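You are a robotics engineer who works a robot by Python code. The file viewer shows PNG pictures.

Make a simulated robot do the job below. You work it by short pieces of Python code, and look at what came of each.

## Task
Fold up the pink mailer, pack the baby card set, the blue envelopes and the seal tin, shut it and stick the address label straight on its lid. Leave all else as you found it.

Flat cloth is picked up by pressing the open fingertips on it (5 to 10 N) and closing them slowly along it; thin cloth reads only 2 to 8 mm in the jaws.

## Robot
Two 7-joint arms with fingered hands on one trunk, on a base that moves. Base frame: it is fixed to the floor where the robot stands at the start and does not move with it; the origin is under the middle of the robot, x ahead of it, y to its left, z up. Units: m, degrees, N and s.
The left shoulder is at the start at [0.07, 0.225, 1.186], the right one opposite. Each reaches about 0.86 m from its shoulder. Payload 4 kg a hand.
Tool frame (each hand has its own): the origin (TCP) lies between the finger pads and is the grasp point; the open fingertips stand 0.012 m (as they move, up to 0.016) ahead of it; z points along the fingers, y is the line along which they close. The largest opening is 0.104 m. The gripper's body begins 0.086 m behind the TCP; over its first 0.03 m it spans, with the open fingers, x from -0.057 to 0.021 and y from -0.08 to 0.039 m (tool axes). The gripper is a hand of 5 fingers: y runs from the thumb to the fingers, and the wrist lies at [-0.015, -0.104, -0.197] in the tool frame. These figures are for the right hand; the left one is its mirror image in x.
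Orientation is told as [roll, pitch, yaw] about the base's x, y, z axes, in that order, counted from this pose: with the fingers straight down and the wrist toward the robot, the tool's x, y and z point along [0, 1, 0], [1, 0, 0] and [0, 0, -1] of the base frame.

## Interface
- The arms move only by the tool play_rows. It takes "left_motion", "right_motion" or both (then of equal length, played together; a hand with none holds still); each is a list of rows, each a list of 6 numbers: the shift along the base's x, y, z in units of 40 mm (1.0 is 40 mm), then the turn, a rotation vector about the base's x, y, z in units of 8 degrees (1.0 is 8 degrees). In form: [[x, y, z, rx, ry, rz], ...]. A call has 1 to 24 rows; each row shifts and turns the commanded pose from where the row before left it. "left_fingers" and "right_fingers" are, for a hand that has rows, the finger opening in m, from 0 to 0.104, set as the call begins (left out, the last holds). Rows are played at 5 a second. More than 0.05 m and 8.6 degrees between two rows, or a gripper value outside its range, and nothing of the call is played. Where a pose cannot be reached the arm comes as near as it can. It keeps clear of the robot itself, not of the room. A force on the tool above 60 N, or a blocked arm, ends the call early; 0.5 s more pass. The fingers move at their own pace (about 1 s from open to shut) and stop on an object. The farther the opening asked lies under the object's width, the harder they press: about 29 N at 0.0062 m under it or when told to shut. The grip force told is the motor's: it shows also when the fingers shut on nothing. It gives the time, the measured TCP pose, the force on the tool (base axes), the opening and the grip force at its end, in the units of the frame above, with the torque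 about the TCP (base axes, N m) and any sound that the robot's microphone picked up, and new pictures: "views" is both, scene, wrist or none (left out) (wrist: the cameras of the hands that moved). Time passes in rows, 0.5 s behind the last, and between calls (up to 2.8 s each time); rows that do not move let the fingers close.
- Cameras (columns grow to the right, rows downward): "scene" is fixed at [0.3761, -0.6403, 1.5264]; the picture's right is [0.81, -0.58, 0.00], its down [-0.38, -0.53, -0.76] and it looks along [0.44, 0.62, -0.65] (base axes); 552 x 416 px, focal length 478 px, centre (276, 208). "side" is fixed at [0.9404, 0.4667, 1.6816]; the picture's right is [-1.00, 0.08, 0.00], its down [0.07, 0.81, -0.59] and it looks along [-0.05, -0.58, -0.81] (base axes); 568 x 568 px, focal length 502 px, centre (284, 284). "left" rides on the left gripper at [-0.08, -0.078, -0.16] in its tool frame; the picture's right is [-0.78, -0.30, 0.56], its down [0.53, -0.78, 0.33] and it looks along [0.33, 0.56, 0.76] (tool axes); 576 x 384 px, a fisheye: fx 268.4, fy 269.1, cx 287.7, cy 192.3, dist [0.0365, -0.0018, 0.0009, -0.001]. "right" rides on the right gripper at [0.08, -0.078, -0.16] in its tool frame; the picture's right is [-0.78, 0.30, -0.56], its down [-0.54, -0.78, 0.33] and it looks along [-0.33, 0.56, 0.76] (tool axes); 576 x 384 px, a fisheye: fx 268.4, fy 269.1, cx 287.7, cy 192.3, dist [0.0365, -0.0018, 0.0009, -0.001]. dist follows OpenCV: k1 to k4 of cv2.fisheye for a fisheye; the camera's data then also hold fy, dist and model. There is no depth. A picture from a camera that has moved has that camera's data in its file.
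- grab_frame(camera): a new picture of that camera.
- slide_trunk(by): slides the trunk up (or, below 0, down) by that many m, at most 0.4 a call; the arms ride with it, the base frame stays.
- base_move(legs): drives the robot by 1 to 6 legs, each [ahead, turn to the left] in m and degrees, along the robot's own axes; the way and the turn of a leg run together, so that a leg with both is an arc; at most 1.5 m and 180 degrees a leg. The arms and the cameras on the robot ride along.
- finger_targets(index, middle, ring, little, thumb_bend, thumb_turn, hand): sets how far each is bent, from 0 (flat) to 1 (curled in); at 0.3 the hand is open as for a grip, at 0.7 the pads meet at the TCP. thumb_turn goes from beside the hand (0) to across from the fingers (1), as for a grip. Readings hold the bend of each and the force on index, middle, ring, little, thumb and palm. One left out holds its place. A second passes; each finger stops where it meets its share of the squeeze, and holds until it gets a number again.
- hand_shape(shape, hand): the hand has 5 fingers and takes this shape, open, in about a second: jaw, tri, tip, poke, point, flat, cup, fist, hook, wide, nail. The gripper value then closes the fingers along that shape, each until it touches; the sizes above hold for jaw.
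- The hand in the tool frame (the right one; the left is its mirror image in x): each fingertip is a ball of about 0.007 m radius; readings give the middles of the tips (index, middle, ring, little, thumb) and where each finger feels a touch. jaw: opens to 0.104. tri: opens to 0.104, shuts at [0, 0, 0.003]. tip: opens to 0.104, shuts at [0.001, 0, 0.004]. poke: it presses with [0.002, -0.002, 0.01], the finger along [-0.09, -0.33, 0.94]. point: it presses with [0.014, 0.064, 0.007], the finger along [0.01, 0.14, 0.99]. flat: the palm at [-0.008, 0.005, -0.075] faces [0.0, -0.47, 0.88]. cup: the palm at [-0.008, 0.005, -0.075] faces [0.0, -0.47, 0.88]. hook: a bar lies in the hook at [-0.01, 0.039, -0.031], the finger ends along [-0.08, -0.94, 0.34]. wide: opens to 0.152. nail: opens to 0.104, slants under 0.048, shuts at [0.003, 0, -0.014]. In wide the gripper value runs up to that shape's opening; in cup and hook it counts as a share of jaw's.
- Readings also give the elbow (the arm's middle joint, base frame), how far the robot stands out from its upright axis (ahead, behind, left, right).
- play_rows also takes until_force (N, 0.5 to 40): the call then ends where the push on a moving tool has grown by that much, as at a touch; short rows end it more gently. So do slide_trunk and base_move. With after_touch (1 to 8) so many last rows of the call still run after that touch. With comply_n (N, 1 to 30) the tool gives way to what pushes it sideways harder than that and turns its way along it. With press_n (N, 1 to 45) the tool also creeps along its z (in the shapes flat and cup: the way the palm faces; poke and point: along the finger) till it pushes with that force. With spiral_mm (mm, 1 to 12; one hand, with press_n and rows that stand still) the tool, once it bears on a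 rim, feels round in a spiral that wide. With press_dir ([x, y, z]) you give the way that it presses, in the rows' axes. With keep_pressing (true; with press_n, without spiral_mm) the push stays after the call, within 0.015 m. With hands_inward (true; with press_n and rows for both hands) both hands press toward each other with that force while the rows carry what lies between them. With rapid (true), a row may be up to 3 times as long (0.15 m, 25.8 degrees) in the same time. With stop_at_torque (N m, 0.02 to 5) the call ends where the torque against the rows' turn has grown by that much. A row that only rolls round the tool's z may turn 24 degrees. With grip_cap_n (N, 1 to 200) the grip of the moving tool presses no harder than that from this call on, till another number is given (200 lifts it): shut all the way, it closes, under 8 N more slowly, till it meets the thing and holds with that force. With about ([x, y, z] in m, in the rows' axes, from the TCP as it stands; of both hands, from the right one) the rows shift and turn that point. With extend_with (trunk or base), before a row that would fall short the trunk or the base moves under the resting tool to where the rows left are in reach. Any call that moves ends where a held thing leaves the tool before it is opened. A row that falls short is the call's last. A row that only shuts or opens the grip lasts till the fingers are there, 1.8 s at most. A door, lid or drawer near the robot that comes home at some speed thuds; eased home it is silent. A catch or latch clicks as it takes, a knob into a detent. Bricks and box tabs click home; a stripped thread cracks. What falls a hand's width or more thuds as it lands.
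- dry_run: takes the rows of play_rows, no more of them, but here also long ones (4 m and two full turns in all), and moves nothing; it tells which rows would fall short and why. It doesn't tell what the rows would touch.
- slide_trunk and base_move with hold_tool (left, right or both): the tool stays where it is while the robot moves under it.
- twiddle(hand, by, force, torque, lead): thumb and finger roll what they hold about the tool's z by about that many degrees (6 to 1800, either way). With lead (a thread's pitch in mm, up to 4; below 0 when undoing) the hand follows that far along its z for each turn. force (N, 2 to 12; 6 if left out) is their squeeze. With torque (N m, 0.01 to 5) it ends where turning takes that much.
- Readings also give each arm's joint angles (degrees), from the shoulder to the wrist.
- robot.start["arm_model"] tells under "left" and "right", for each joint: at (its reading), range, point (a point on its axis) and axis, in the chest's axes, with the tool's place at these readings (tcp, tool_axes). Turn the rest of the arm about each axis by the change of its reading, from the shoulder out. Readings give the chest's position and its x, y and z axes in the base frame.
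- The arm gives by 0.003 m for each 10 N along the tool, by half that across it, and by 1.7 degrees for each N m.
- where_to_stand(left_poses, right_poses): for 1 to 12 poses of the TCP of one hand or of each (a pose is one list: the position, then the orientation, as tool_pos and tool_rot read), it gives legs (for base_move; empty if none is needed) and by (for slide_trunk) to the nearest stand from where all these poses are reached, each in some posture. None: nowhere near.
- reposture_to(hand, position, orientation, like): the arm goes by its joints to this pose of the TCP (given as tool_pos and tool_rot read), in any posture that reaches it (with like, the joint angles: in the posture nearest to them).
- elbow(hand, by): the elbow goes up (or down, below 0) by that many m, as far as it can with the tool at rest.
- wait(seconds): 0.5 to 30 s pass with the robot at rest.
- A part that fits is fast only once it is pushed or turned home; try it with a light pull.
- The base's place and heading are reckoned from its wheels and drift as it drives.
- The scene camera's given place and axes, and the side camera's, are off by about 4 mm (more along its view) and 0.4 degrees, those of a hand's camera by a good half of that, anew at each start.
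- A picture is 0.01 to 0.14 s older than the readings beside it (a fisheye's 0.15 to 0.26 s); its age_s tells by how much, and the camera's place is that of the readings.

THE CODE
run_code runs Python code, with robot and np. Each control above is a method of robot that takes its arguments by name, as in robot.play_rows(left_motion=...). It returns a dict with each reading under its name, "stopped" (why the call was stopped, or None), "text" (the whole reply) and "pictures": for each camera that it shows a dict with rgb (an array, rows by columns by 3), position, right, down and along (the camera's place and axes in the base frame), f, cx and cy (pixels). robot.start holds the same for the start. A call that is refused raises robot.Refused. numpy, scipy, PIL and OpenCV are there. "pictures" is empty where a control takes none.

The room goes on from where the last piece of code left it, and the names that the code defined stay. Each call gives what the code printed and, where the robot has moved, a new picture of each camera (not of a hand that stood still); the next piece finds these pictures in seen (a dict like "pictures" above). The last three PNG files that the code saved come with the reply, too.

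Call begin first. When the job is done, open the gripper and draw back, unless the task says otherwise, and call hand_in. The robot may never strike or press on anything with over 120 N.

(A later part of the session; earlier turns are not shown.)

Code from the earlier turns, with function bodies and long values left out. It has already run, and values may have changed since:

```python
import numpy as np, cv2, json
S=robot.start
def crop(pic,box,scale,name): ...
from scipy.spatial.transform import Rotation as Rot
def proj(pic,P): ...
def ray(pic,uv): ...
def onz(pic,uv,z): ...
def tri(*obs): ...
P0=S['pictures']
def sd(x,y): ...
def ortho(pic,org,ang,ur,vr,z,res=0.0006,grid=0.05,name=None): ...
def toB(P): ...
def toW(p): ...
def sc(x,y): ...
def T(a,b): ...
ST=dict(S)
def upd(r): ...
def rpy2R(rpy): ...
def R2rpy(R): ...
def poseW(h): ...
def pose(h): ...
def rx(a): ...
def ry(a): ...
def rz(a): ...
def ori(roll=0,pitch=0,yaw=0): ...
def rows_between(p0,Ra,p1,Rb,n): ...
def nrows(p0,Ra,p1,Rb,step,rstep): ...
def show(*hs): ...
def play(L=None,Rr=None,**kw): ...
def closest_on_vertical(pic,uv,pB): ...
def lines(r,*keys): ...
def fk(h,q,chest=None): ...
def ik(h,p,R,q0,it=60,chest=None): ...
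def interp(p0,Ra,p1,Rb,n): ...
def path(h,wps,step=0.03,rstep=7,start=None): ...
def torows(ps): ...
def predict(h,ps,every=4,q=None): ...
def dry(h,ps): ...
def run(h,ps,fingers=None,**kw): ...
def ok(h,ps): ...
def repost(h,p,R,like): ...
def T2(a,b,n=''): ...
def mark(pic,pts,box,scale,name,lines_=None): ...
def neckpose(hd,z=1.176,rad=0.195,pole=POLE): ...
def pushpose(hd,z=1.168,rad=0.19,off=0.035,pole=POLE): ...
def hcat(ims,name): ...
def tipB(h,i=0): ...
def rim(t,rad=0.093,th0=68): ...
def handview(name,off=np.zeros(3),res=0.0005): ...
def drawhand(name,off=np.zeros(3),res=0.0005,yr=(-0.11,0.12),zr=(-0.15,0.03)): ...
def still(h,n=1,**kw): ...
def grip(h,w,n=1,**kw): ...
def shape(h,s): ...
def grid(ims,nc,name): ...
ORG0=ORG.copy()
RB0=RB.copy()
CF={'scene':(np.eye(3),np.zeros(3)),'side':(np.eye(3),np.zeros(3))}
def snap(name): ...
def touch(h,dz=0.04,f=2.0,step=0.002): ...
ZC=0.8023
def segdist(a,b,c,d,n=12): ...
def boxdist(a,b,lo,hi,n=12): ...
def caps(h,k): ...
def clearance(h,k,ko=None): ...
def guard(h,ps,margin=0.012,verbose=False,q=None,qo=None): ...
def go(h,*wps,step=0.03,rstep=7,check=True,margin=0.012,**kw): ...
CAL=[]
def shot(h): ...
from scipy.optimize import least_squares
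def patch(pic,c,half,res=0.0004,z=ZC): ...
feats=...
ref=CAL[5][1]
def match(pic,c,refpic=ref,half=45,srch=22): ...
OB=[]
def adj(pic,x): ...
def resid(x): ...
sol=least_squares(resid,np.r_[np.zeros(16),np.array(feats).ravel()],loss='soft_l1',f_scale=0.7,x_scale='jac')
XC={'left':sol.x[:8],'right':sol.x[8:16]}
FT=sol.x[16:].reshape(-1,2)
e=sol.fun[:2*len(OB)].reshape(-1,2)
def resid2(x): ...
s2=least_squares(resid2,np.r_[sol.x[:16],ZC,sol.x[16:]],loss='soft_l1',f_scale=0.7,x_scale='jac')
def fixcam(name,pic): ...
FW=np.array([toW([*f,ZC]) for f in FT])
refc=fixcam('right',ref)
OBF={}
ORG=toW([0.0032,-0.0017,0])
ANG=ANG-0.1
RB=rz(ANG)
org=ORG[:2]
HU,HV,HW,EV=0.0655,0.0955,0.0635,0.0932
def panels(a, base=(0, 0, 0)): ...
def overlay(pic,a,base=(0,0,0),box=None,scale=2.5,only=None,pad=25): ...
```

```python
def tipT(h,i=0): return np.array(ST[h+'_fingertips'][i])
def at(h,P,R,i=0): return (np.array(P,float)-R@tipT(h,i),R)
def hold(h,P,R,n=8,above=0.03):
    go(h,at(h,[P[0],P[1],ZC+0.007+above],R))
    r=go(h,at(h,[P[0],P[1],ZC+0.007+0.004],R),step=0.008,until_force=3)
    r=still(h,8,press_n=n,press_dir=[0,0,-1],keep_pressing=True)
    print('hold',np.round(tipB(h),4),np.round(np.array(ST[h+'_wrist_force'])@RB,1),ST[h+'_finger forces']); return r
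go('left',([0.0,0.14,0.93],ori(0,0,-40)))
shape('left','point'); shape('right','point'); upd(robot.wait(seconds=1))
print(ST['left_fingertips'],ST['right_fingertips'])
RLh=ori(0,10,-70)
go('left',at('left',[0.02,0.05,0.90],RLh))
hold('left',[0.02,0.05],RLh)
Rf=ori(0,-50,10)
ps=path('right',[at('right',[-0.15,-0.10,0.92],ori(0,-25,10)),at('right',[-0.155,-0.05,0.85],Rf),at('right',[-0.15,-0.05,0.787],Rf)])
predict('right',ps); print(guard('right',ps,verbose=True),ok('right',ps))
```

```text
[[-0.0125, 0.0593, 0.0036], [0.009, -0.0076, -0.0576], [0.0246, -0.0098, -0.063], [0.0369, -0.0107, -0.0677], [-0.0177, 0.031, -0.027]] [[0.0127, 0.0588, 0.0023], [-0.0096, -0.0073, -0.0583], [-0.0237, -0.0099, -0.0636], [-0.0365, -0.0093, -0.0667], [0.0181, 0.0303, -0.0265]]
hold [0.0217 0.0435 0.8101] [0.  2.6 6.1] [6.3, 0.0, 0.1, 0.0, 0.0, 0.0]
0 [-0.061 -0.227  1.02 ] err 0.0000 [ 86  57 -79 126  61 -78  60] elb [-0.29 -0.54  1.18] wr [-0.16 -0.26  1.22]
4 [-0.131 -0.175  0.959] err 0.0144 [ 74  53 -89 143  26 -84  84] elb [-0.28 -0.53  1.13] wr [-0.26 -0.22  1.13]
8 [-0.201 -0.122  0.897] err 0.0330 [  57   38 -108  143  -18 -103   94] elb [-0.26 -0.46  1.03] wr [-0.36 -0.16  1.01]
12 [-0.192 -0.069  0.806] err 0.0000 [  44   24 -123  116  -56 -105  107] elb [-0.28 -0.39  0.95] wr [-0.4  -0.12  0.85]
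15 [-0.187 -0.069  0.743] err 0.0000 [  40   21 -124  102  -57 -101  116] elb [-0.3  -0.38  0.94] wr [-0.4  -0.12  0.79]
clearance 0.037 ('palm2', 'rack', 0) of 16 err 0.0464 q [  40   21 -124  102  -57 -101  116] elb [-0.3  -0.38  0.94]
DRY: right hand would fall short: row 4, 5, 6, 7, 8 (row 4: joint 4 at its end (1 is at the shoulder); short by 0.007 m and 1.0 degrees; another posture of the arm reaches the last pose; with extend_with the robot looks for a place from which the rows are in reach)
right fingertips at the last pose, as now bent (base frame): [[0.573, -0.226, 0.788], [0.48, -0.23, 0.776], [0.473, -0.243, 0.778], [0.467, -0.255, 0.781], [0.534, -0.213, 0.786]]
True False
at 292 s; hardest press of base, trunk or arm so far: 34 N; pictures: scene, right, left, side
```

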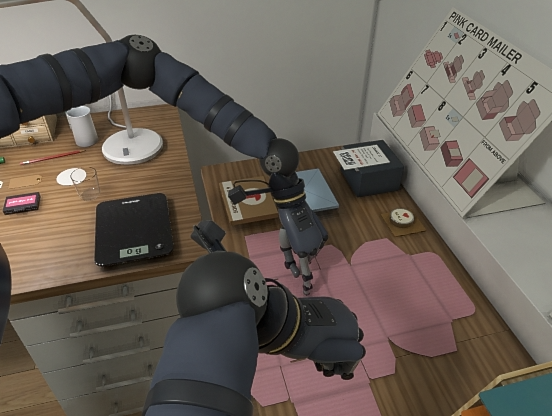

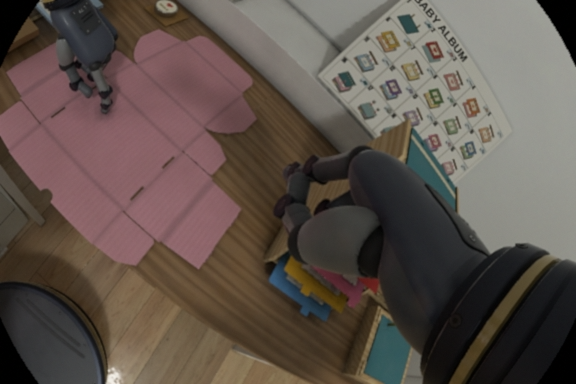

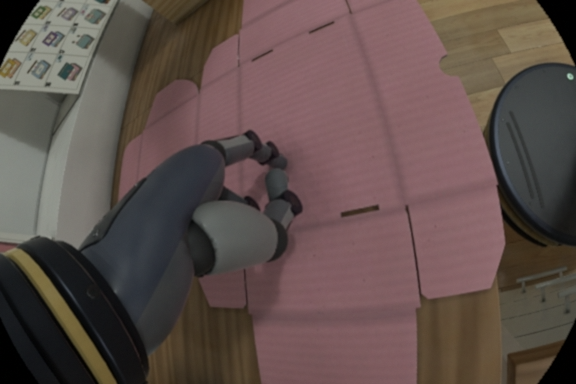

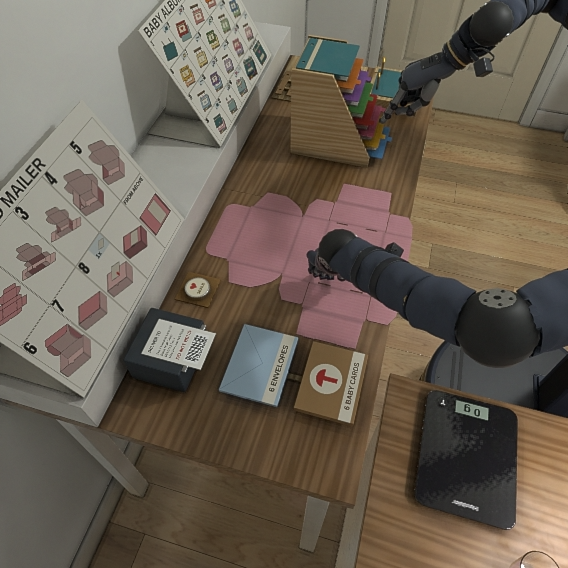

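```python
def ft(h,**k): return upd(robot.finger_targets(hand=h,**k))
def tips(h): print(h,ST[h+'_bend'],np.round(np.array(ST[h+'_fingertips'])*1000).astype(int).tolist())
go('right',([-0.06,-0.17,0.98],ori(0,-10,10)))
shape('right','nail'); grip('right',0.04,6); tips('right')
ft('right',index=0.0,middle=0.0,ring=0.0,little=0.0); tips('right'); upd(robot.wait(seconds=1)); tips('right')
print(ST['left_finger forces'],tipB('left'))
```

```text
right [0.65, 0.93, 0.95, 0.96, 0.43, 1.0] [[2, 28, -14], [-8, -2, -48], [-25, -7, -55], [-37, -8, -62], [2, -28, -15]]
right [0.37, 0.75, 0.78, 0.8, 0.42, 1.0] [[9, 54, -8], [-11, 14, -19], [-25, 5, -26], [-39, 1, -36], [2, -28, -15]]
right [0.15, 0.36, 0.46, 0.56, 0.42, 1.0] [[10, 80, -16], [-10, 53, -6], [-28, 43, -12], [-43, 32, -25], [2, -28, -15]]
[8.1, 0.0, 0.0, 0.0, 0.1, 0.1] [0.02274016 0.04351354 0.80755658]
at 300 s; hardest press of base, trunk or arm so far: 34 N; pictures: scene, right, side
```

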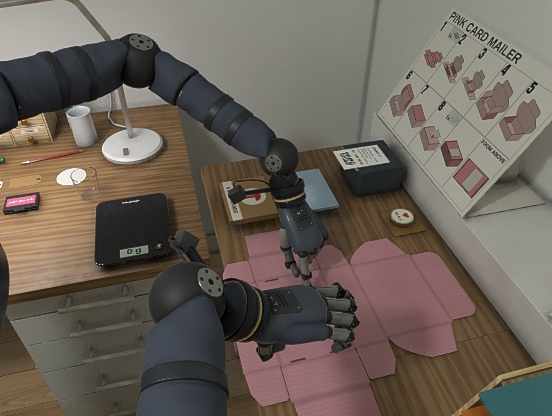

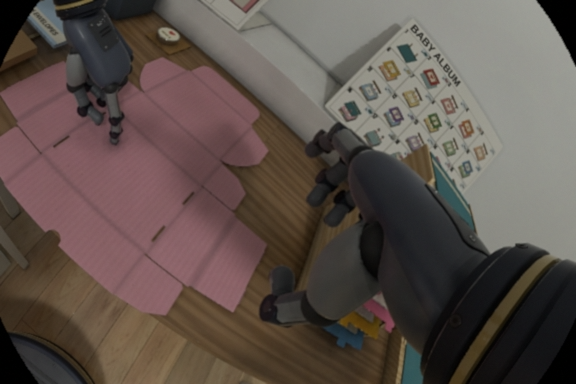

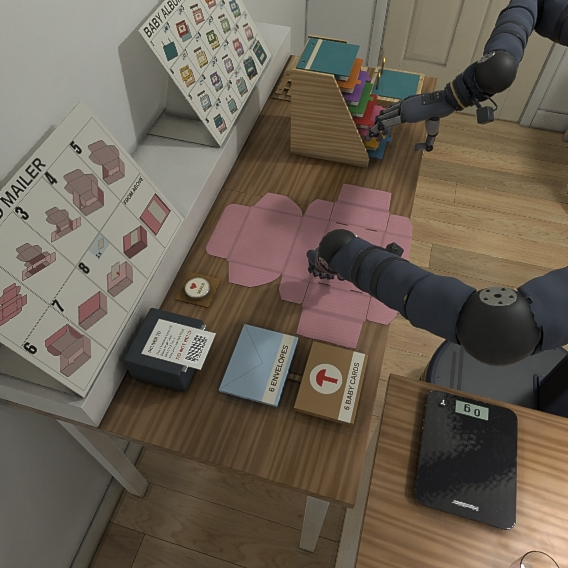

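```python
upd(robot.wait(seconds=2)); tips('right')
Rf=ori(0,-15,0)
wps=[at('right',[-0.145,-0.05,0.88],Rf,4),at('right',[-0.145,-0.05,0.79],Rf,4)]
ps=path('right',wps); predict('right',ps)
go('right',wps[0]); go('right',wps[1],step=0.015,until_force=3)
print([np.round(tipB('right',i),3) for i in range(5)])
def views(a=None,base=(0,0,0),cams=('side','scene'),only=None,name='a.png',scale=3,pad=30):
    ims=[]
    for c in cams:
        g=snap(c); LAST[c]=g
        ims.append(overlay(g,a or {},base,only=only,scale=scale if c in('side','scene') else 2,pad=pad))
    hcat(ims,name)
LAST={}
g=snap('left'); mark(g,[tipB('right',4)],(300,0,576,250),4,'a.png')
```

```text
right [0.0, 0.08, 0.12, 0.14, 0.42, 1.0] [[13, 96, -25], [-12, 95, -12], [-32, 85, -15], [-51, 68, -31], [2, -28, -15]]
0 [-0.06  -0.17   0.982] err 0.0000 [ 78  49 -84 130  38 -78  75] elb [-0.26 -0.51  1.15] wr [-0.19 -0.21  1.16]
4 [-0.096 -0.091  0.909] err 0.0000 [ 68  31 -93 128  16 -94  93] elb [-0.22 -0.42  1.08] wr [-0.24 -0.11  1.08]
8 [-0.114 -0.052  0.813] err 0.0000 [  58   21 -102  116    2  -95  102] elb [-0.22 -0.37  1.02] wr [-0.27 -0.07  0.98]
9 [-0.114 -0.052  0.783] err 0.0000 [  56   20 -105  112   -1  -92  104] elb [-0.23 -0.37  1.01] wr [-0.27 -0.07  0.95]
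[array([-0.029, -0.037,  0.834]), array([-0.018, -0.061,  0.83 ]), array([-0.027, -0.083,  0.833]), array([-0.05 , -0.103,  0.839]), array([-0.146, -0.049,  0.791])]
at 308 s; hardest press of base, trunk or arm so far: 34 N; pictures: scene, right, side, a.png
```

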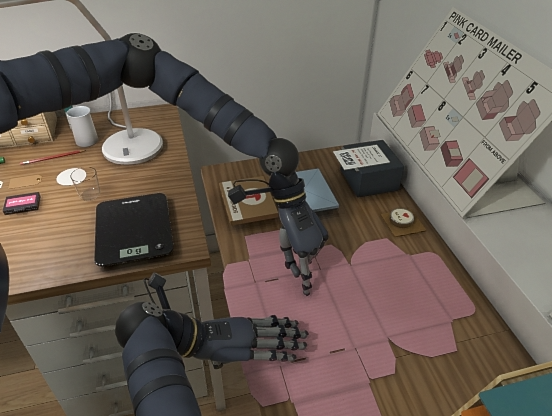

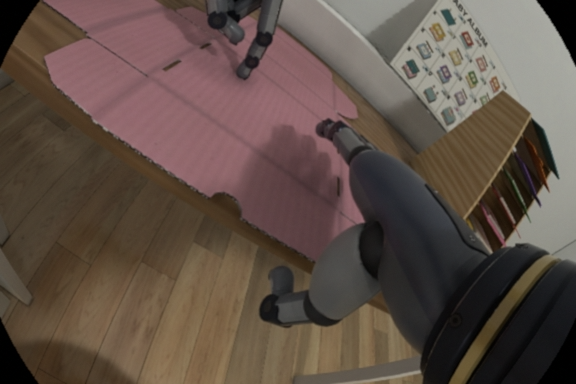

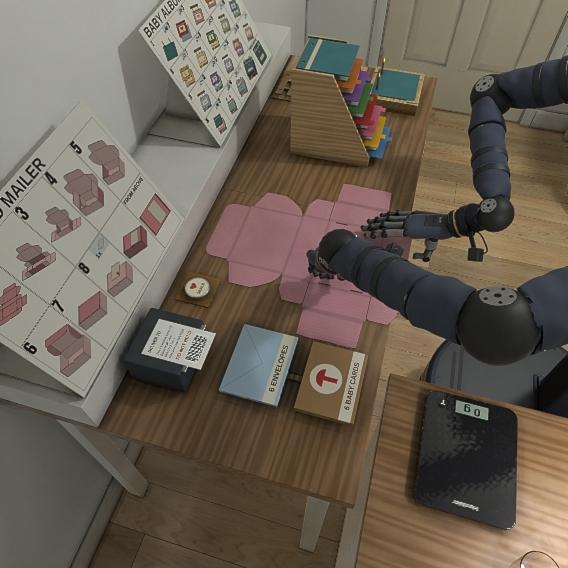

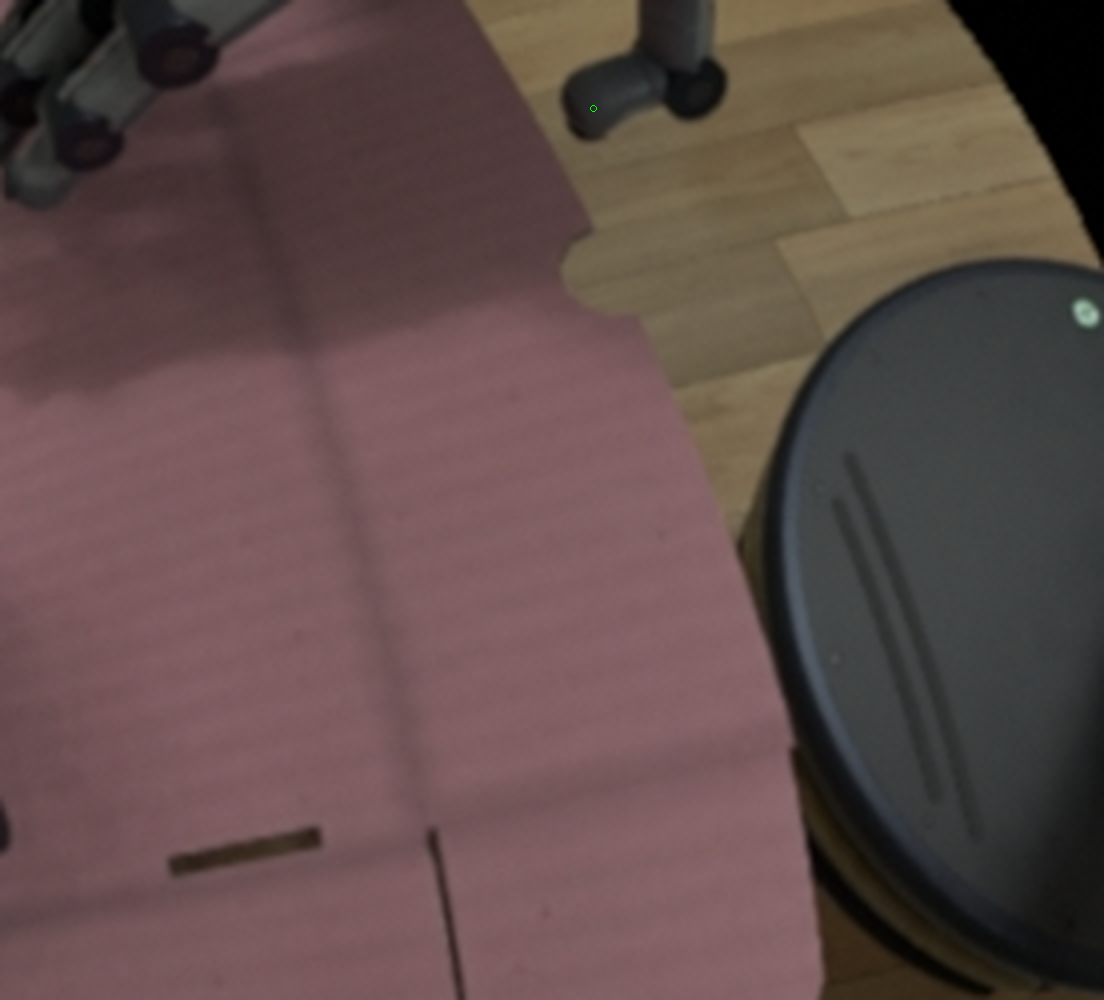

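```python
def Fb(h): return np.round(np.array(ST[h+'_wrist_force'])@RB,1)
def onpanel(n,a,x,y,off=-0.008,base=None):
    (Rm,t),_=panels(a,BASE if base is None else base)[n]; return t+Rm@np.array([x,y,off])
BASE=(0,0,0)
def stat(h,i): print(h,np.round(tipB(h,i),4),Fb(h),ST[h+'_finger forces'])
go('right',at('right',[-0.127,-0.05,0.79],Rf,4),step=0.004,until_force=3)
go('right',at('right',[-0.127,-0.05,0.803],Rf,4),step=0.003); stat('right',4)
for th,r_ in((15,0.057),(30,0.054),(45,0.052),(60,0.05),(75,0.05),(90,0.05)):
    go('right',at('right',onpanel('F',{'F':th},r_,0.05),Rf,4),step=0.004); print(th,end=' '); stat('right',4)
stat('left',0)
views({'F':90},cams=('side','scene','left'),only=['base','F','FL','FR'],name='a.png')
go('right',at('right',onpanel('F',{'F':70},0.055,0.05),Rf,4),at('right',onpanel('F',{'F':45},0.06,0.05),Rf,4),at('right',onpanel('F',{'F':30},0.075,0.05),Rf,4),step=0.008)
views({'F':60},cams=('side','scene','left'),only=['base','F','FL','FR'],name='b.png')
```

```text
right [-0.1264 -0.0508  0.8048] [-0.2 -0.9 -1.6] [0.1, 0.0, 0.0, 0.1, 1.1, 0.1]
15 right [-0.124  -0.0506  0.8058] [-1.3  0.  -2.4] [0.1, 0.0, 0.0, 0.0, 1.5, 0.1]
30 right [-0.1183 -0.0497  0.8215] [-2.7 -1.6 -1.7] [0.0, 0.0, 0.0, 0.0, 2.5, 0.0]
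45 right [-0.1062 -0.0502  0.8329] [-1.3 -1.  -1.5] [0.0, 0.1, 0.1, 0.1, 2.3, 0.0]
60 right [-0.0985 -0.0509  0.8413] [-2.7 -0.7 -0.6] [0.1, 0.1, 0.1, 0.0, 2.4, 0.0]
75 right [-0.0857 -0.0501  0.8475] [-1.7 -0.8 -1.2] [0.1, 0.1, 0.1, 0.0, 1.6, 0.1]
90 right [-0.0735 -0.0483  0.8504] [-1.6 -0.9  0. ] [0.0, 0.1, 0.0, 0.0, 2.0, 0.1]
left [0.0251 0.0423 0.8068] [ 2.2 -1.1  7.4] [7.3, 0.0, 0.1, 0.0, 0.1, 0.0]
at 320 s; hardest press of base, trunk or arm so far: 34 N; pictures: scene, right, left, side, a.png, b.png
```

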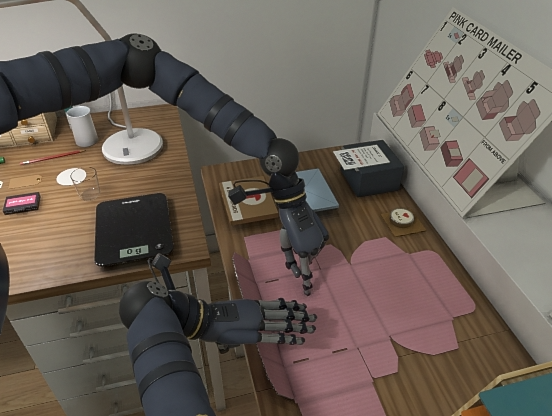

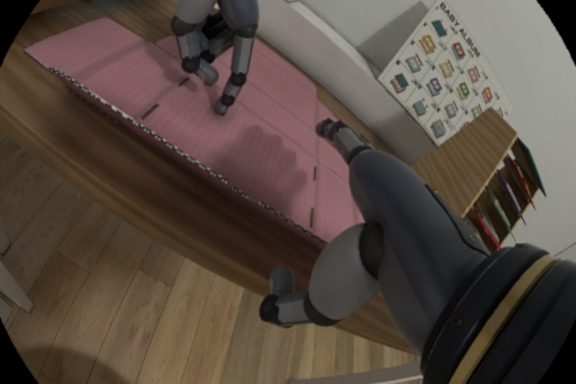

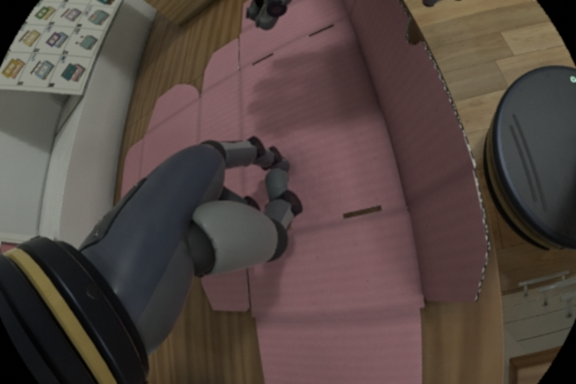

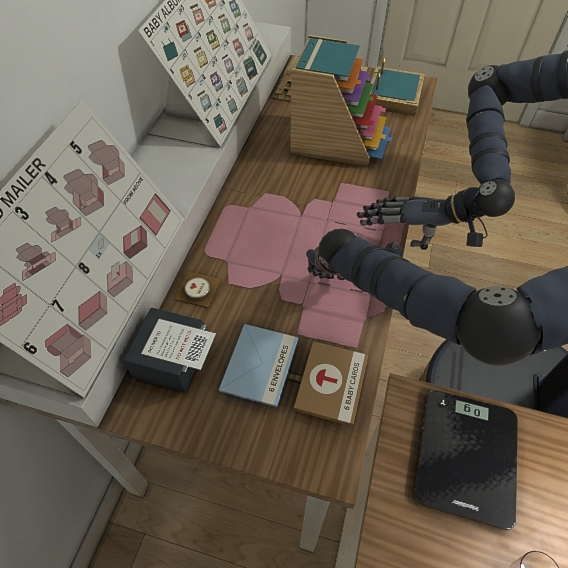

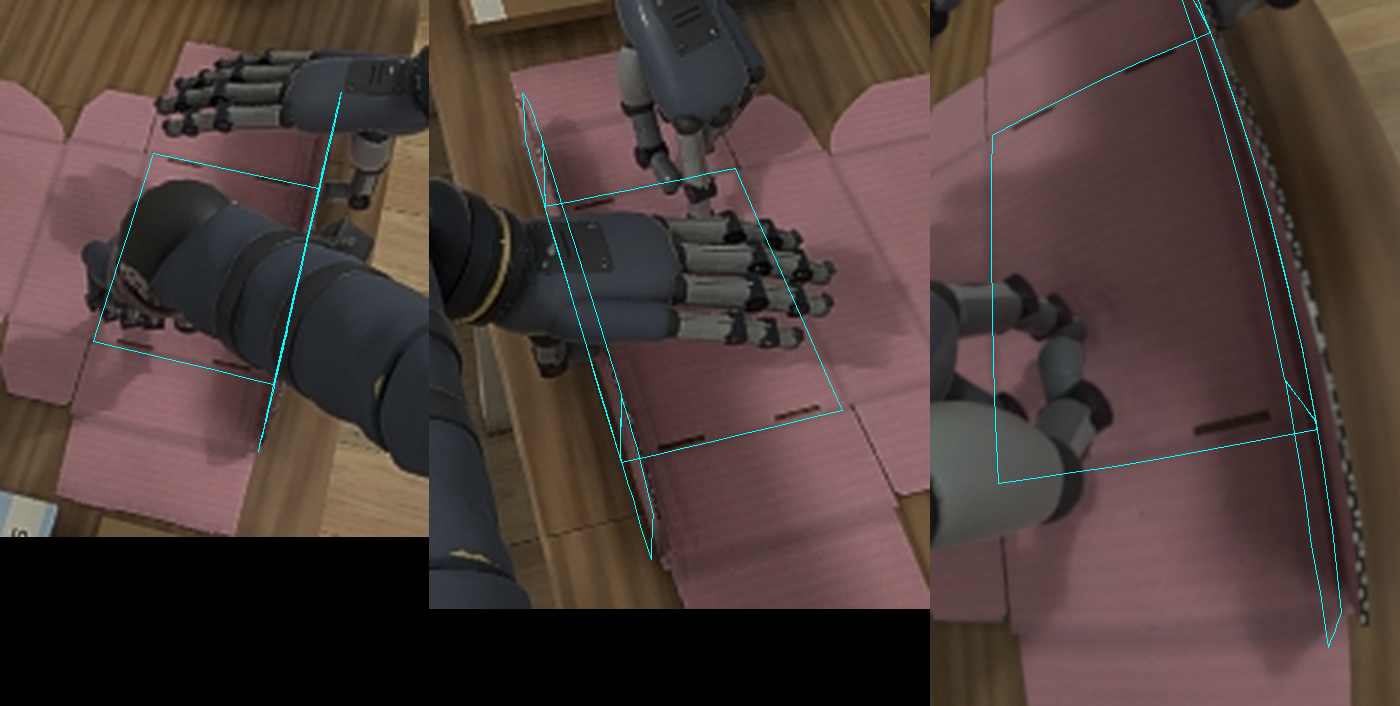

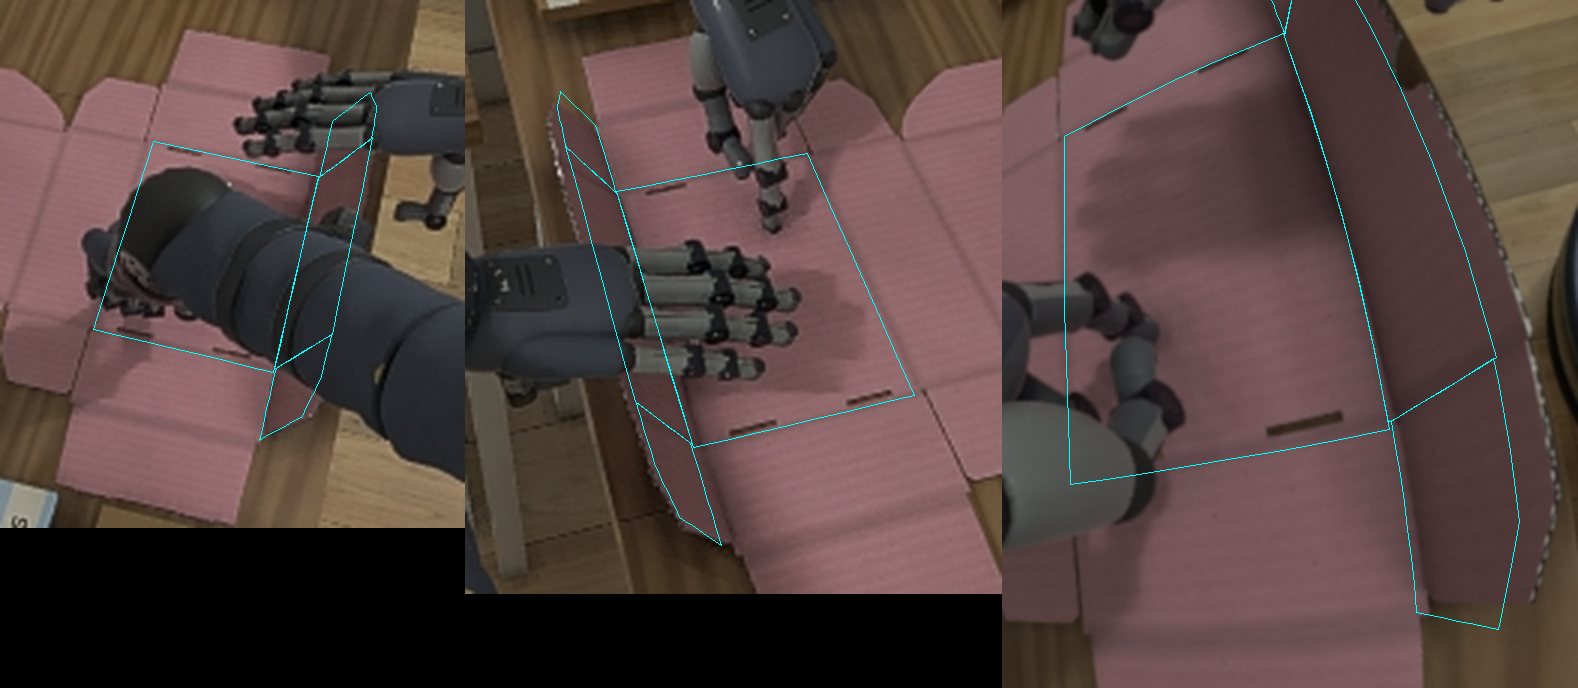

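```python
REFB=fixcam('right',CAL[4][1])
SLOTS=[(0.035,0.0907),(-0.035,0.0907),(0.035,-0.0907),(-0.035,-0.0907)]
def findbase(pics,base=None,srch=30,verbose=True):
    base=BASE if base is None else base; A=[];Bp=[]
    for pic in pics:
        for c in SLOTS:
            t,_=patch(REFB,c,44); t=t[:,44-12:44+13]
            c1=(rz(base[2])@np.array([*c,0]))[:2]+base[:2]; im,v=patch(pic,c1,44+srch); im=im[:,32:-32]
            m=cv2.matchTemplate(im,t,cv2.TM_CCOEFF_NORMED); i,j=np.unravel_index(m.argmax(),m.shape)
            if m[i,j]>0.8 and 0<i<2*srch and 0<j<2*srch: A.append(c); Bp.append(c1+(np.array([i,j])-srch)*0.0004)
    A=np.array(A);Bp=np.array(Bp)
    if len(A)<2: print('few slots',A,Bp); return base
    s=least_squares(lambda x:np.r_[((A@rz(x[2])[:2,:2].T+x[:2])-Bp).ravel()*1000,(x[2]-base[2])*0.05],np.array(base,float),loss='soft_l1',x_scale=[0.001,0.001,0.5])
    if verbose: print('base',np.round(s.x,4),'n',len(A),'res',np.round(np.abs(s.fun).max(),1))
    return tuple(s.x)
def pinkmask(rgb):
    f=rgb.astype(np.float32)+3; r,g,b=f[...,0],f[...,1],f[...,2]
    pink=(r/g>1.2)&(b/g>0.93)&(r>35); grey=(r/g<1.12)&(b/g>0.9)&(f.max(-1)<150)
    return pink,grey
def rendermask(pic,a,base,ss=3):
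    H,W=pic['rgb'].shape[:2]; m=np.zeros((H*ss,W*ss),np.uint8)
    for n,(fr,pts) in panels(a,base).items():
        q=np.concatenate([np.linspace(pts[i],pts[(i+1)%len(pts)],5,endpoint=False) for i in range(len(pts))])
        cv2.fillPoly(m,[np.round(((proj(pic,toW(q))+0.5)*ss-0.5)*16).astype(np.int32)],255,cv2.LINE_8,4)
    return cv2.resize(m,(W,H),interpolation=cv2.INTER_AREA).astype(np.float32)/255
def fitang(pics,a,keys,base=None,span=30):
    base=BASE if base is None else base; a=dict(a); ms=[pinkmask(p['rgb']) for p in pics]
    cost=lambda a:sum((np.abs(rendermask(p,a,base,2)-pk)*(~gr)).sum() for p,(pk,gr) in zip(pics,ms))
    for sp,st in((span,5),(4,1)):
        for k in keys:
            c=[(cost({**a,k:a.get(k,0)+d}),a.get(k,0)+d) for d in np.arange(-sp,sp+0.1,st)]; a[k]=float(min(c)[1])
    print({k:a[k] for k in keys}); return a
pics=[snap(c) for c in('left','right','scene','side')]
BASE=findbase(pics); AA=fitang(pics,{'F':55},['F'])
hcat([overlay(p,AA,BASE,only=['base','F','FL','FR'],scale=2) for p in pics[:3]],'a.png')
```

```text
base [-2.0000e-04 -1.7000e-03  1.5646e+00] n 13 res 5.9
{'F': 53.0}
at 320 s; hardest press of base, trunk or arm so far: 34 N; pictures: a.png
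```

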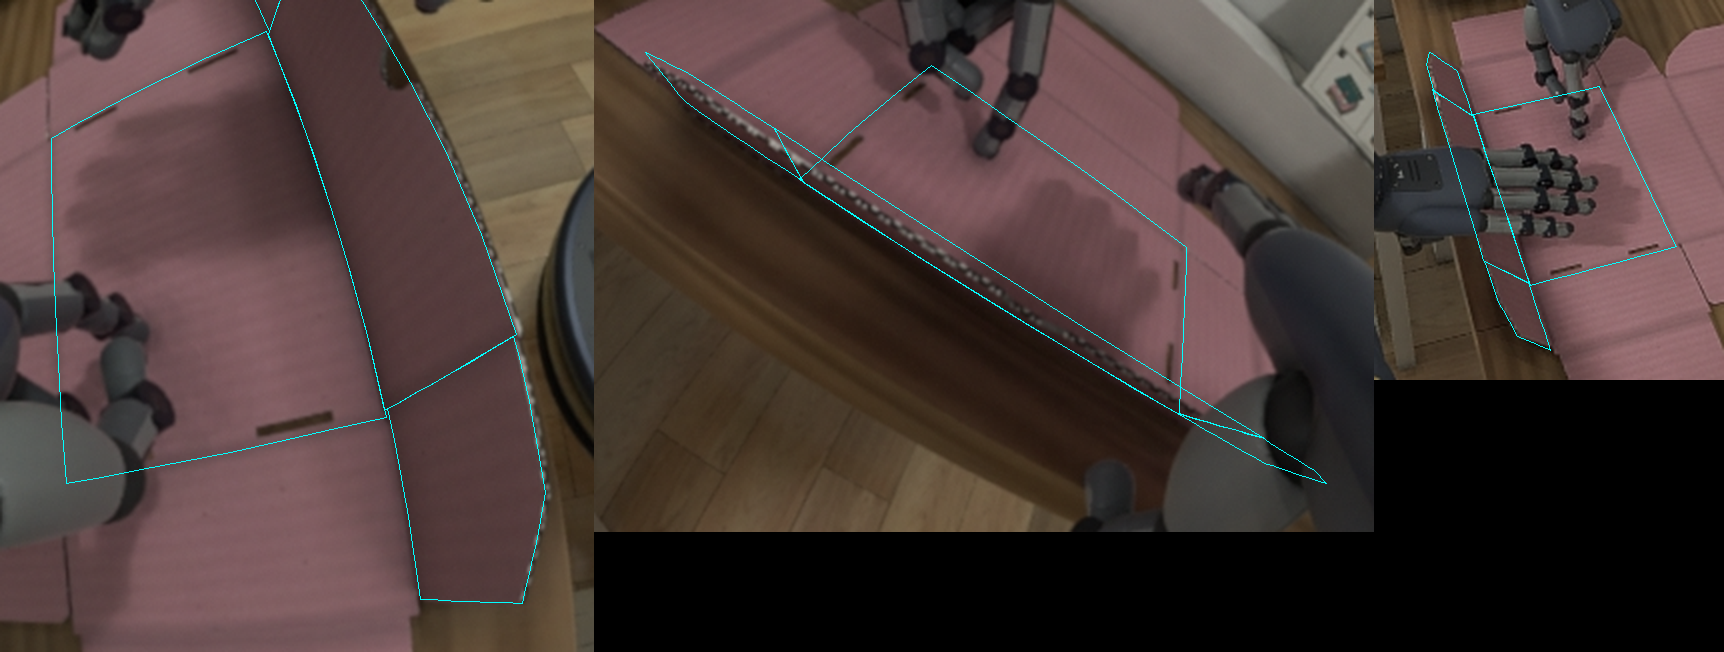

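```python
BASE=(0.0005,-0.0015,1.2)
Rf=ori(0,-12,0)
go('right',at('right',onpanel('F',{'F':45},0.052,0.035),Rf,4),step=0.008)
for ths in((60,75,90),(100,112),(124,)):
    go('right',*[at('right',onpanel('F',{'F':th},0.052,0.035),Rf,4) for th in ths],step=0.004,until_force=8); print(ths[-1],end=' '); stat('right',4)
stat('left',0)
pics=[snap(c) for c in('left','right','scene','side')]; b=findbase(pics); A1=fitang(pics,{'F':120},['F'],b)
hcat([overlay(p,A1,b,only=['base','F','FL','FR'],scale=2) for p in pics[:3]],'a.png')
go('right',*[at('right',onpanel('F',{'F':th},0.054,0.035),Rf,4) for th in(105,90,70,55)],step=0.006)
pics=[snap(c) for c in('left','right','scene','side')]; BASE=findbase(pics); AA=fitang(pics,{'F':85},['F'])
hcat([overlay(p,AA,BASE,only=['base','F','FL','FR'],scale=2) for p in pics[:3]],'b.png')
```

```text
90 right [-0.0754 -0.0378  0.8532] [-1.7 -0.4 -0.7] [0.1, 0.1, 0.0, 0.0, 1.7, 0.0]
112 right [-0.0522 -0.039   0.8533] [-2.2  0.2 -0.4] [0.0, 0.0, 0.0, 0.1, 2.0, 0.0]
124 right [-0.0408 -0.0378  0.848 ] [-2.5 -0.7  1.2] [0.0, 0.0, 0.1, 0.0, 2.3, 0.1]
left [0.0233 0.0433 0.8067] [2.4 0.3 7.8] [8.3, 0.0, 0.1, 0.0, 0.1, 0.0]
base [ 0.     -0.0017  1.6669] n 5 res 2.7
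{'F': 125.0}
base [ 0.0012 -0.0013  0.7634] n 7 res 2.9
{'F': 82.0}
at 330 s; hardest press of base, trunk or arm so far: 34 N; pictures: scene, right, side, a.png, b.png
```

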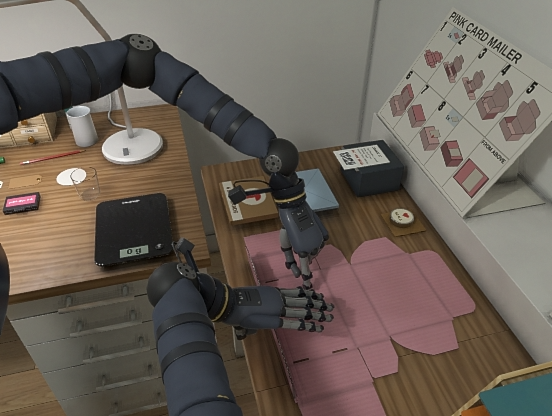

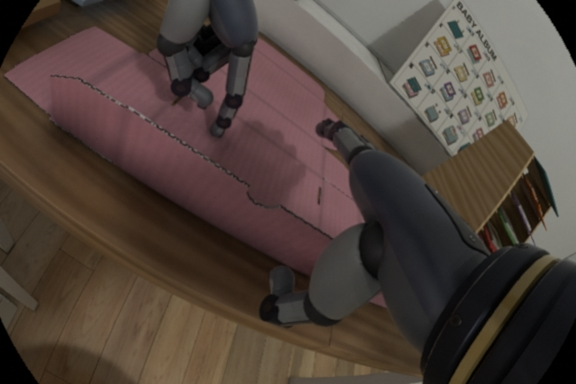

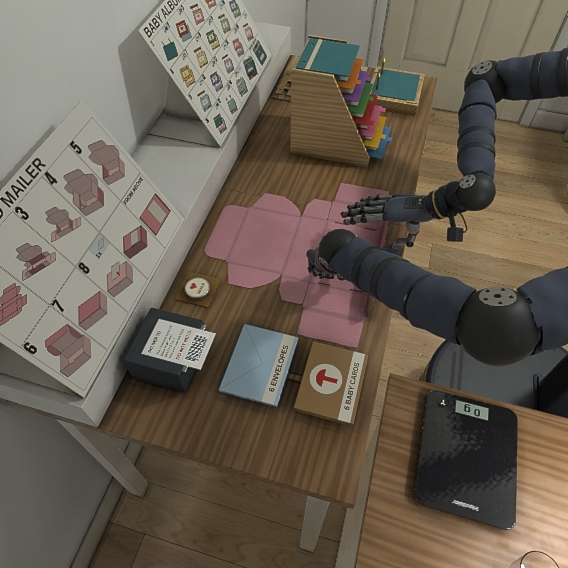

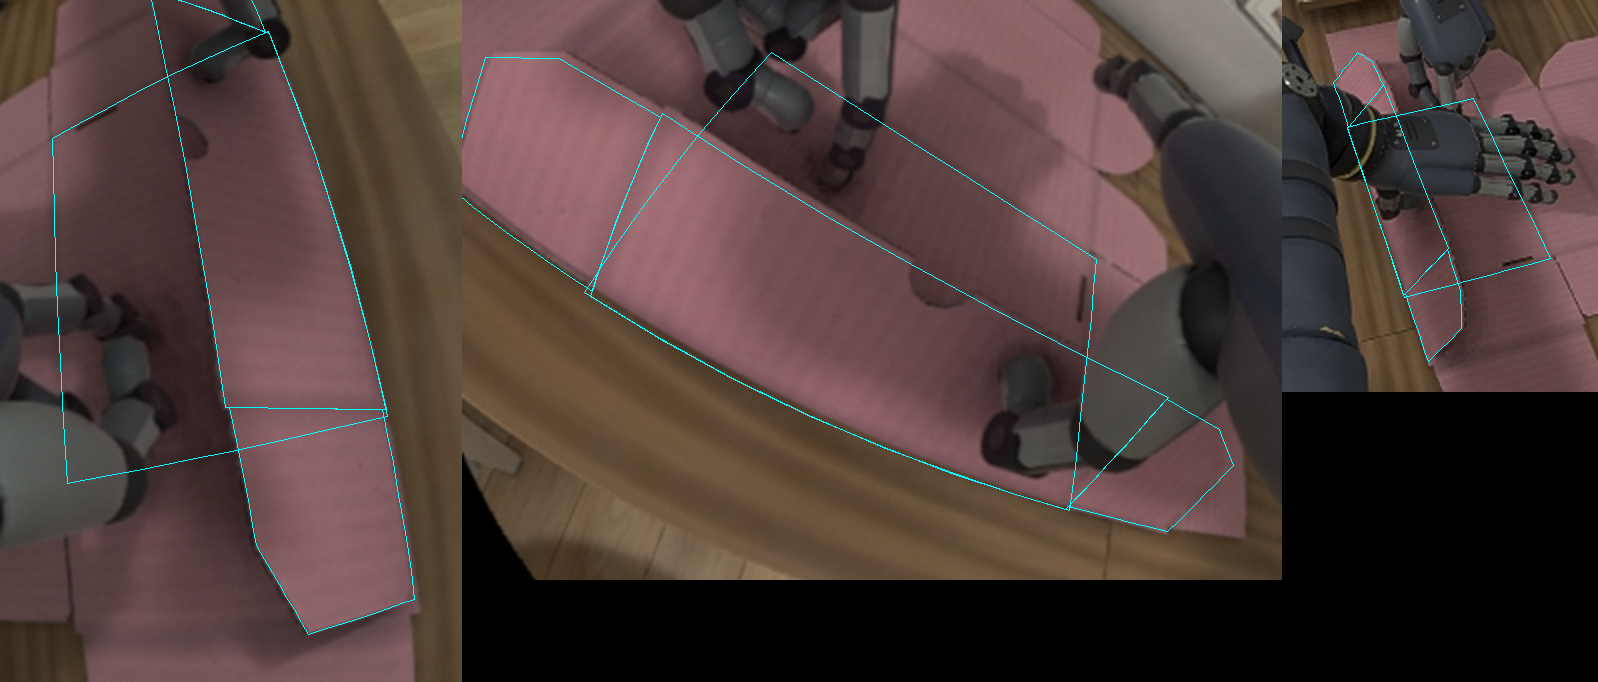

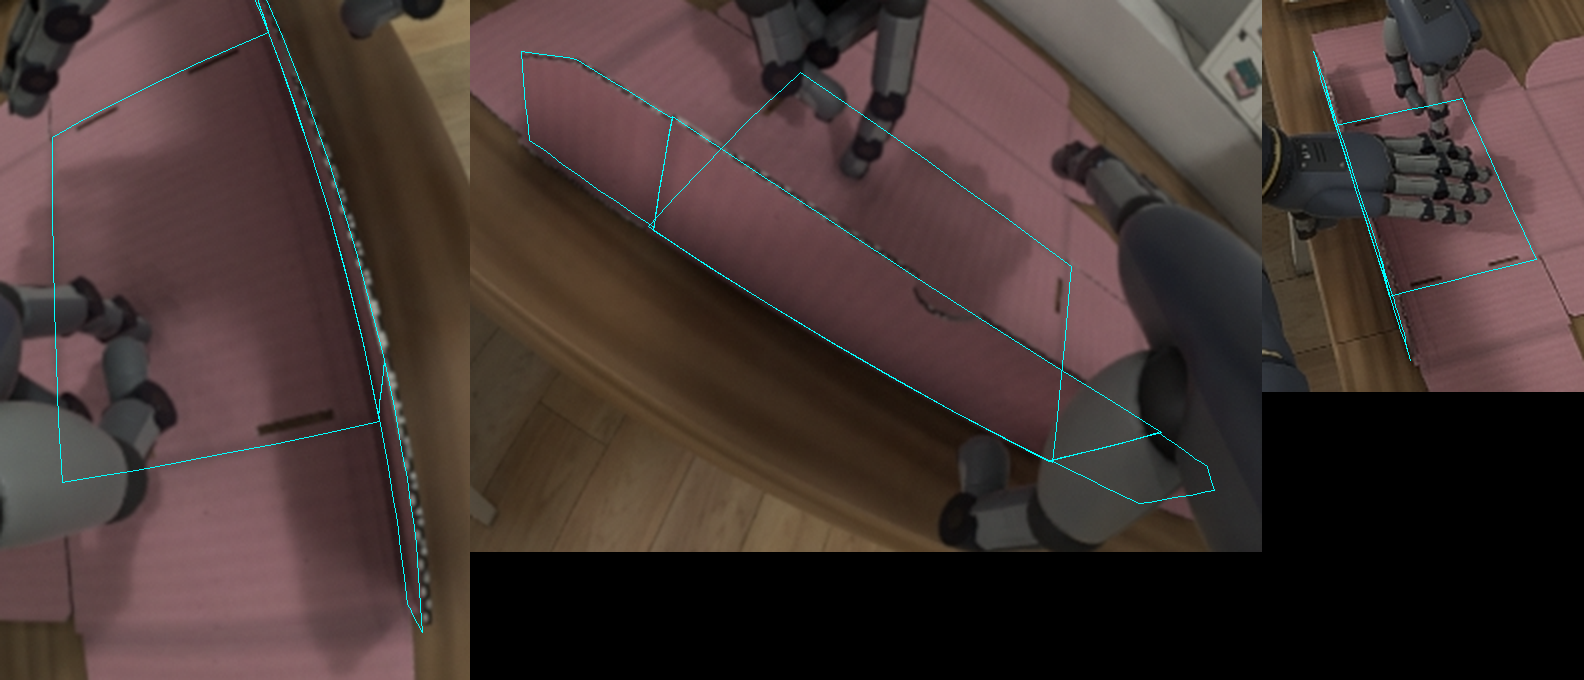

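```python
BASE=(0.0008,-0.0015,1.0)
Rf=ori(0,-8,0)
for ths in((75,90,105,120),(129,),(137,)):
    r=go('right',*[at('right',onpanel('F',{'F':th},0.052,0.035),Rf,4) for th in ths],step=0.004,until_force=6); print(ths[-1],end=' '); stat('right',4)
    if r['stopped']: break
pics=[snap(c) for c in('left','right','scene','side')]; A1=fitang(pics,{'F':135},['F'])
hcat([overlay(p,A1,BASE,only=['base','F','FL','FR'],scale=2) for p in pics[:3]],'a.png')
go('right',*[at('right',onpanel('F',{'F':th},0.054,0.035),Rf,4) for th in(120,105,90,70,55)],step=0.006)
pics=[snap(c) for c in('left','right','scene','side')]; b=findbase(pics); AA=fitang(pics,{'F':85},['F'])
hcat([overlay(p,AA,BASE,only=['base','F','FL','FR'],scale=2) for p in pics[:3]],'b.png')
```

```text
120 right [-0.047  -0.0381  0.8492] [-1.5 -0.1  0.7] [0.1, 0.0, 0.0, 0.1, 1.7, 0.0]
129 right [-0.0378 -0.0371  0.8462] [-2.6  0.6  0.9] [0.1, 0.0, 0.0, 0.0, 1.8, 0.0]
137 right [-0.0316 -0.0363  0.8432] [-2.9  0.   1.8] [0.1, 0.1, 0.0, 0.0, 2.6, 0.0]
{'F': 128.0}
base [ 0.0015 -0.0018  1.1018] n 6 res 3.0
{'F': 118.0}
at 339 s; hardest press of base, trunk or arm so far: 34 N; pictures: scene, right, left, side, a.png, b.png
```

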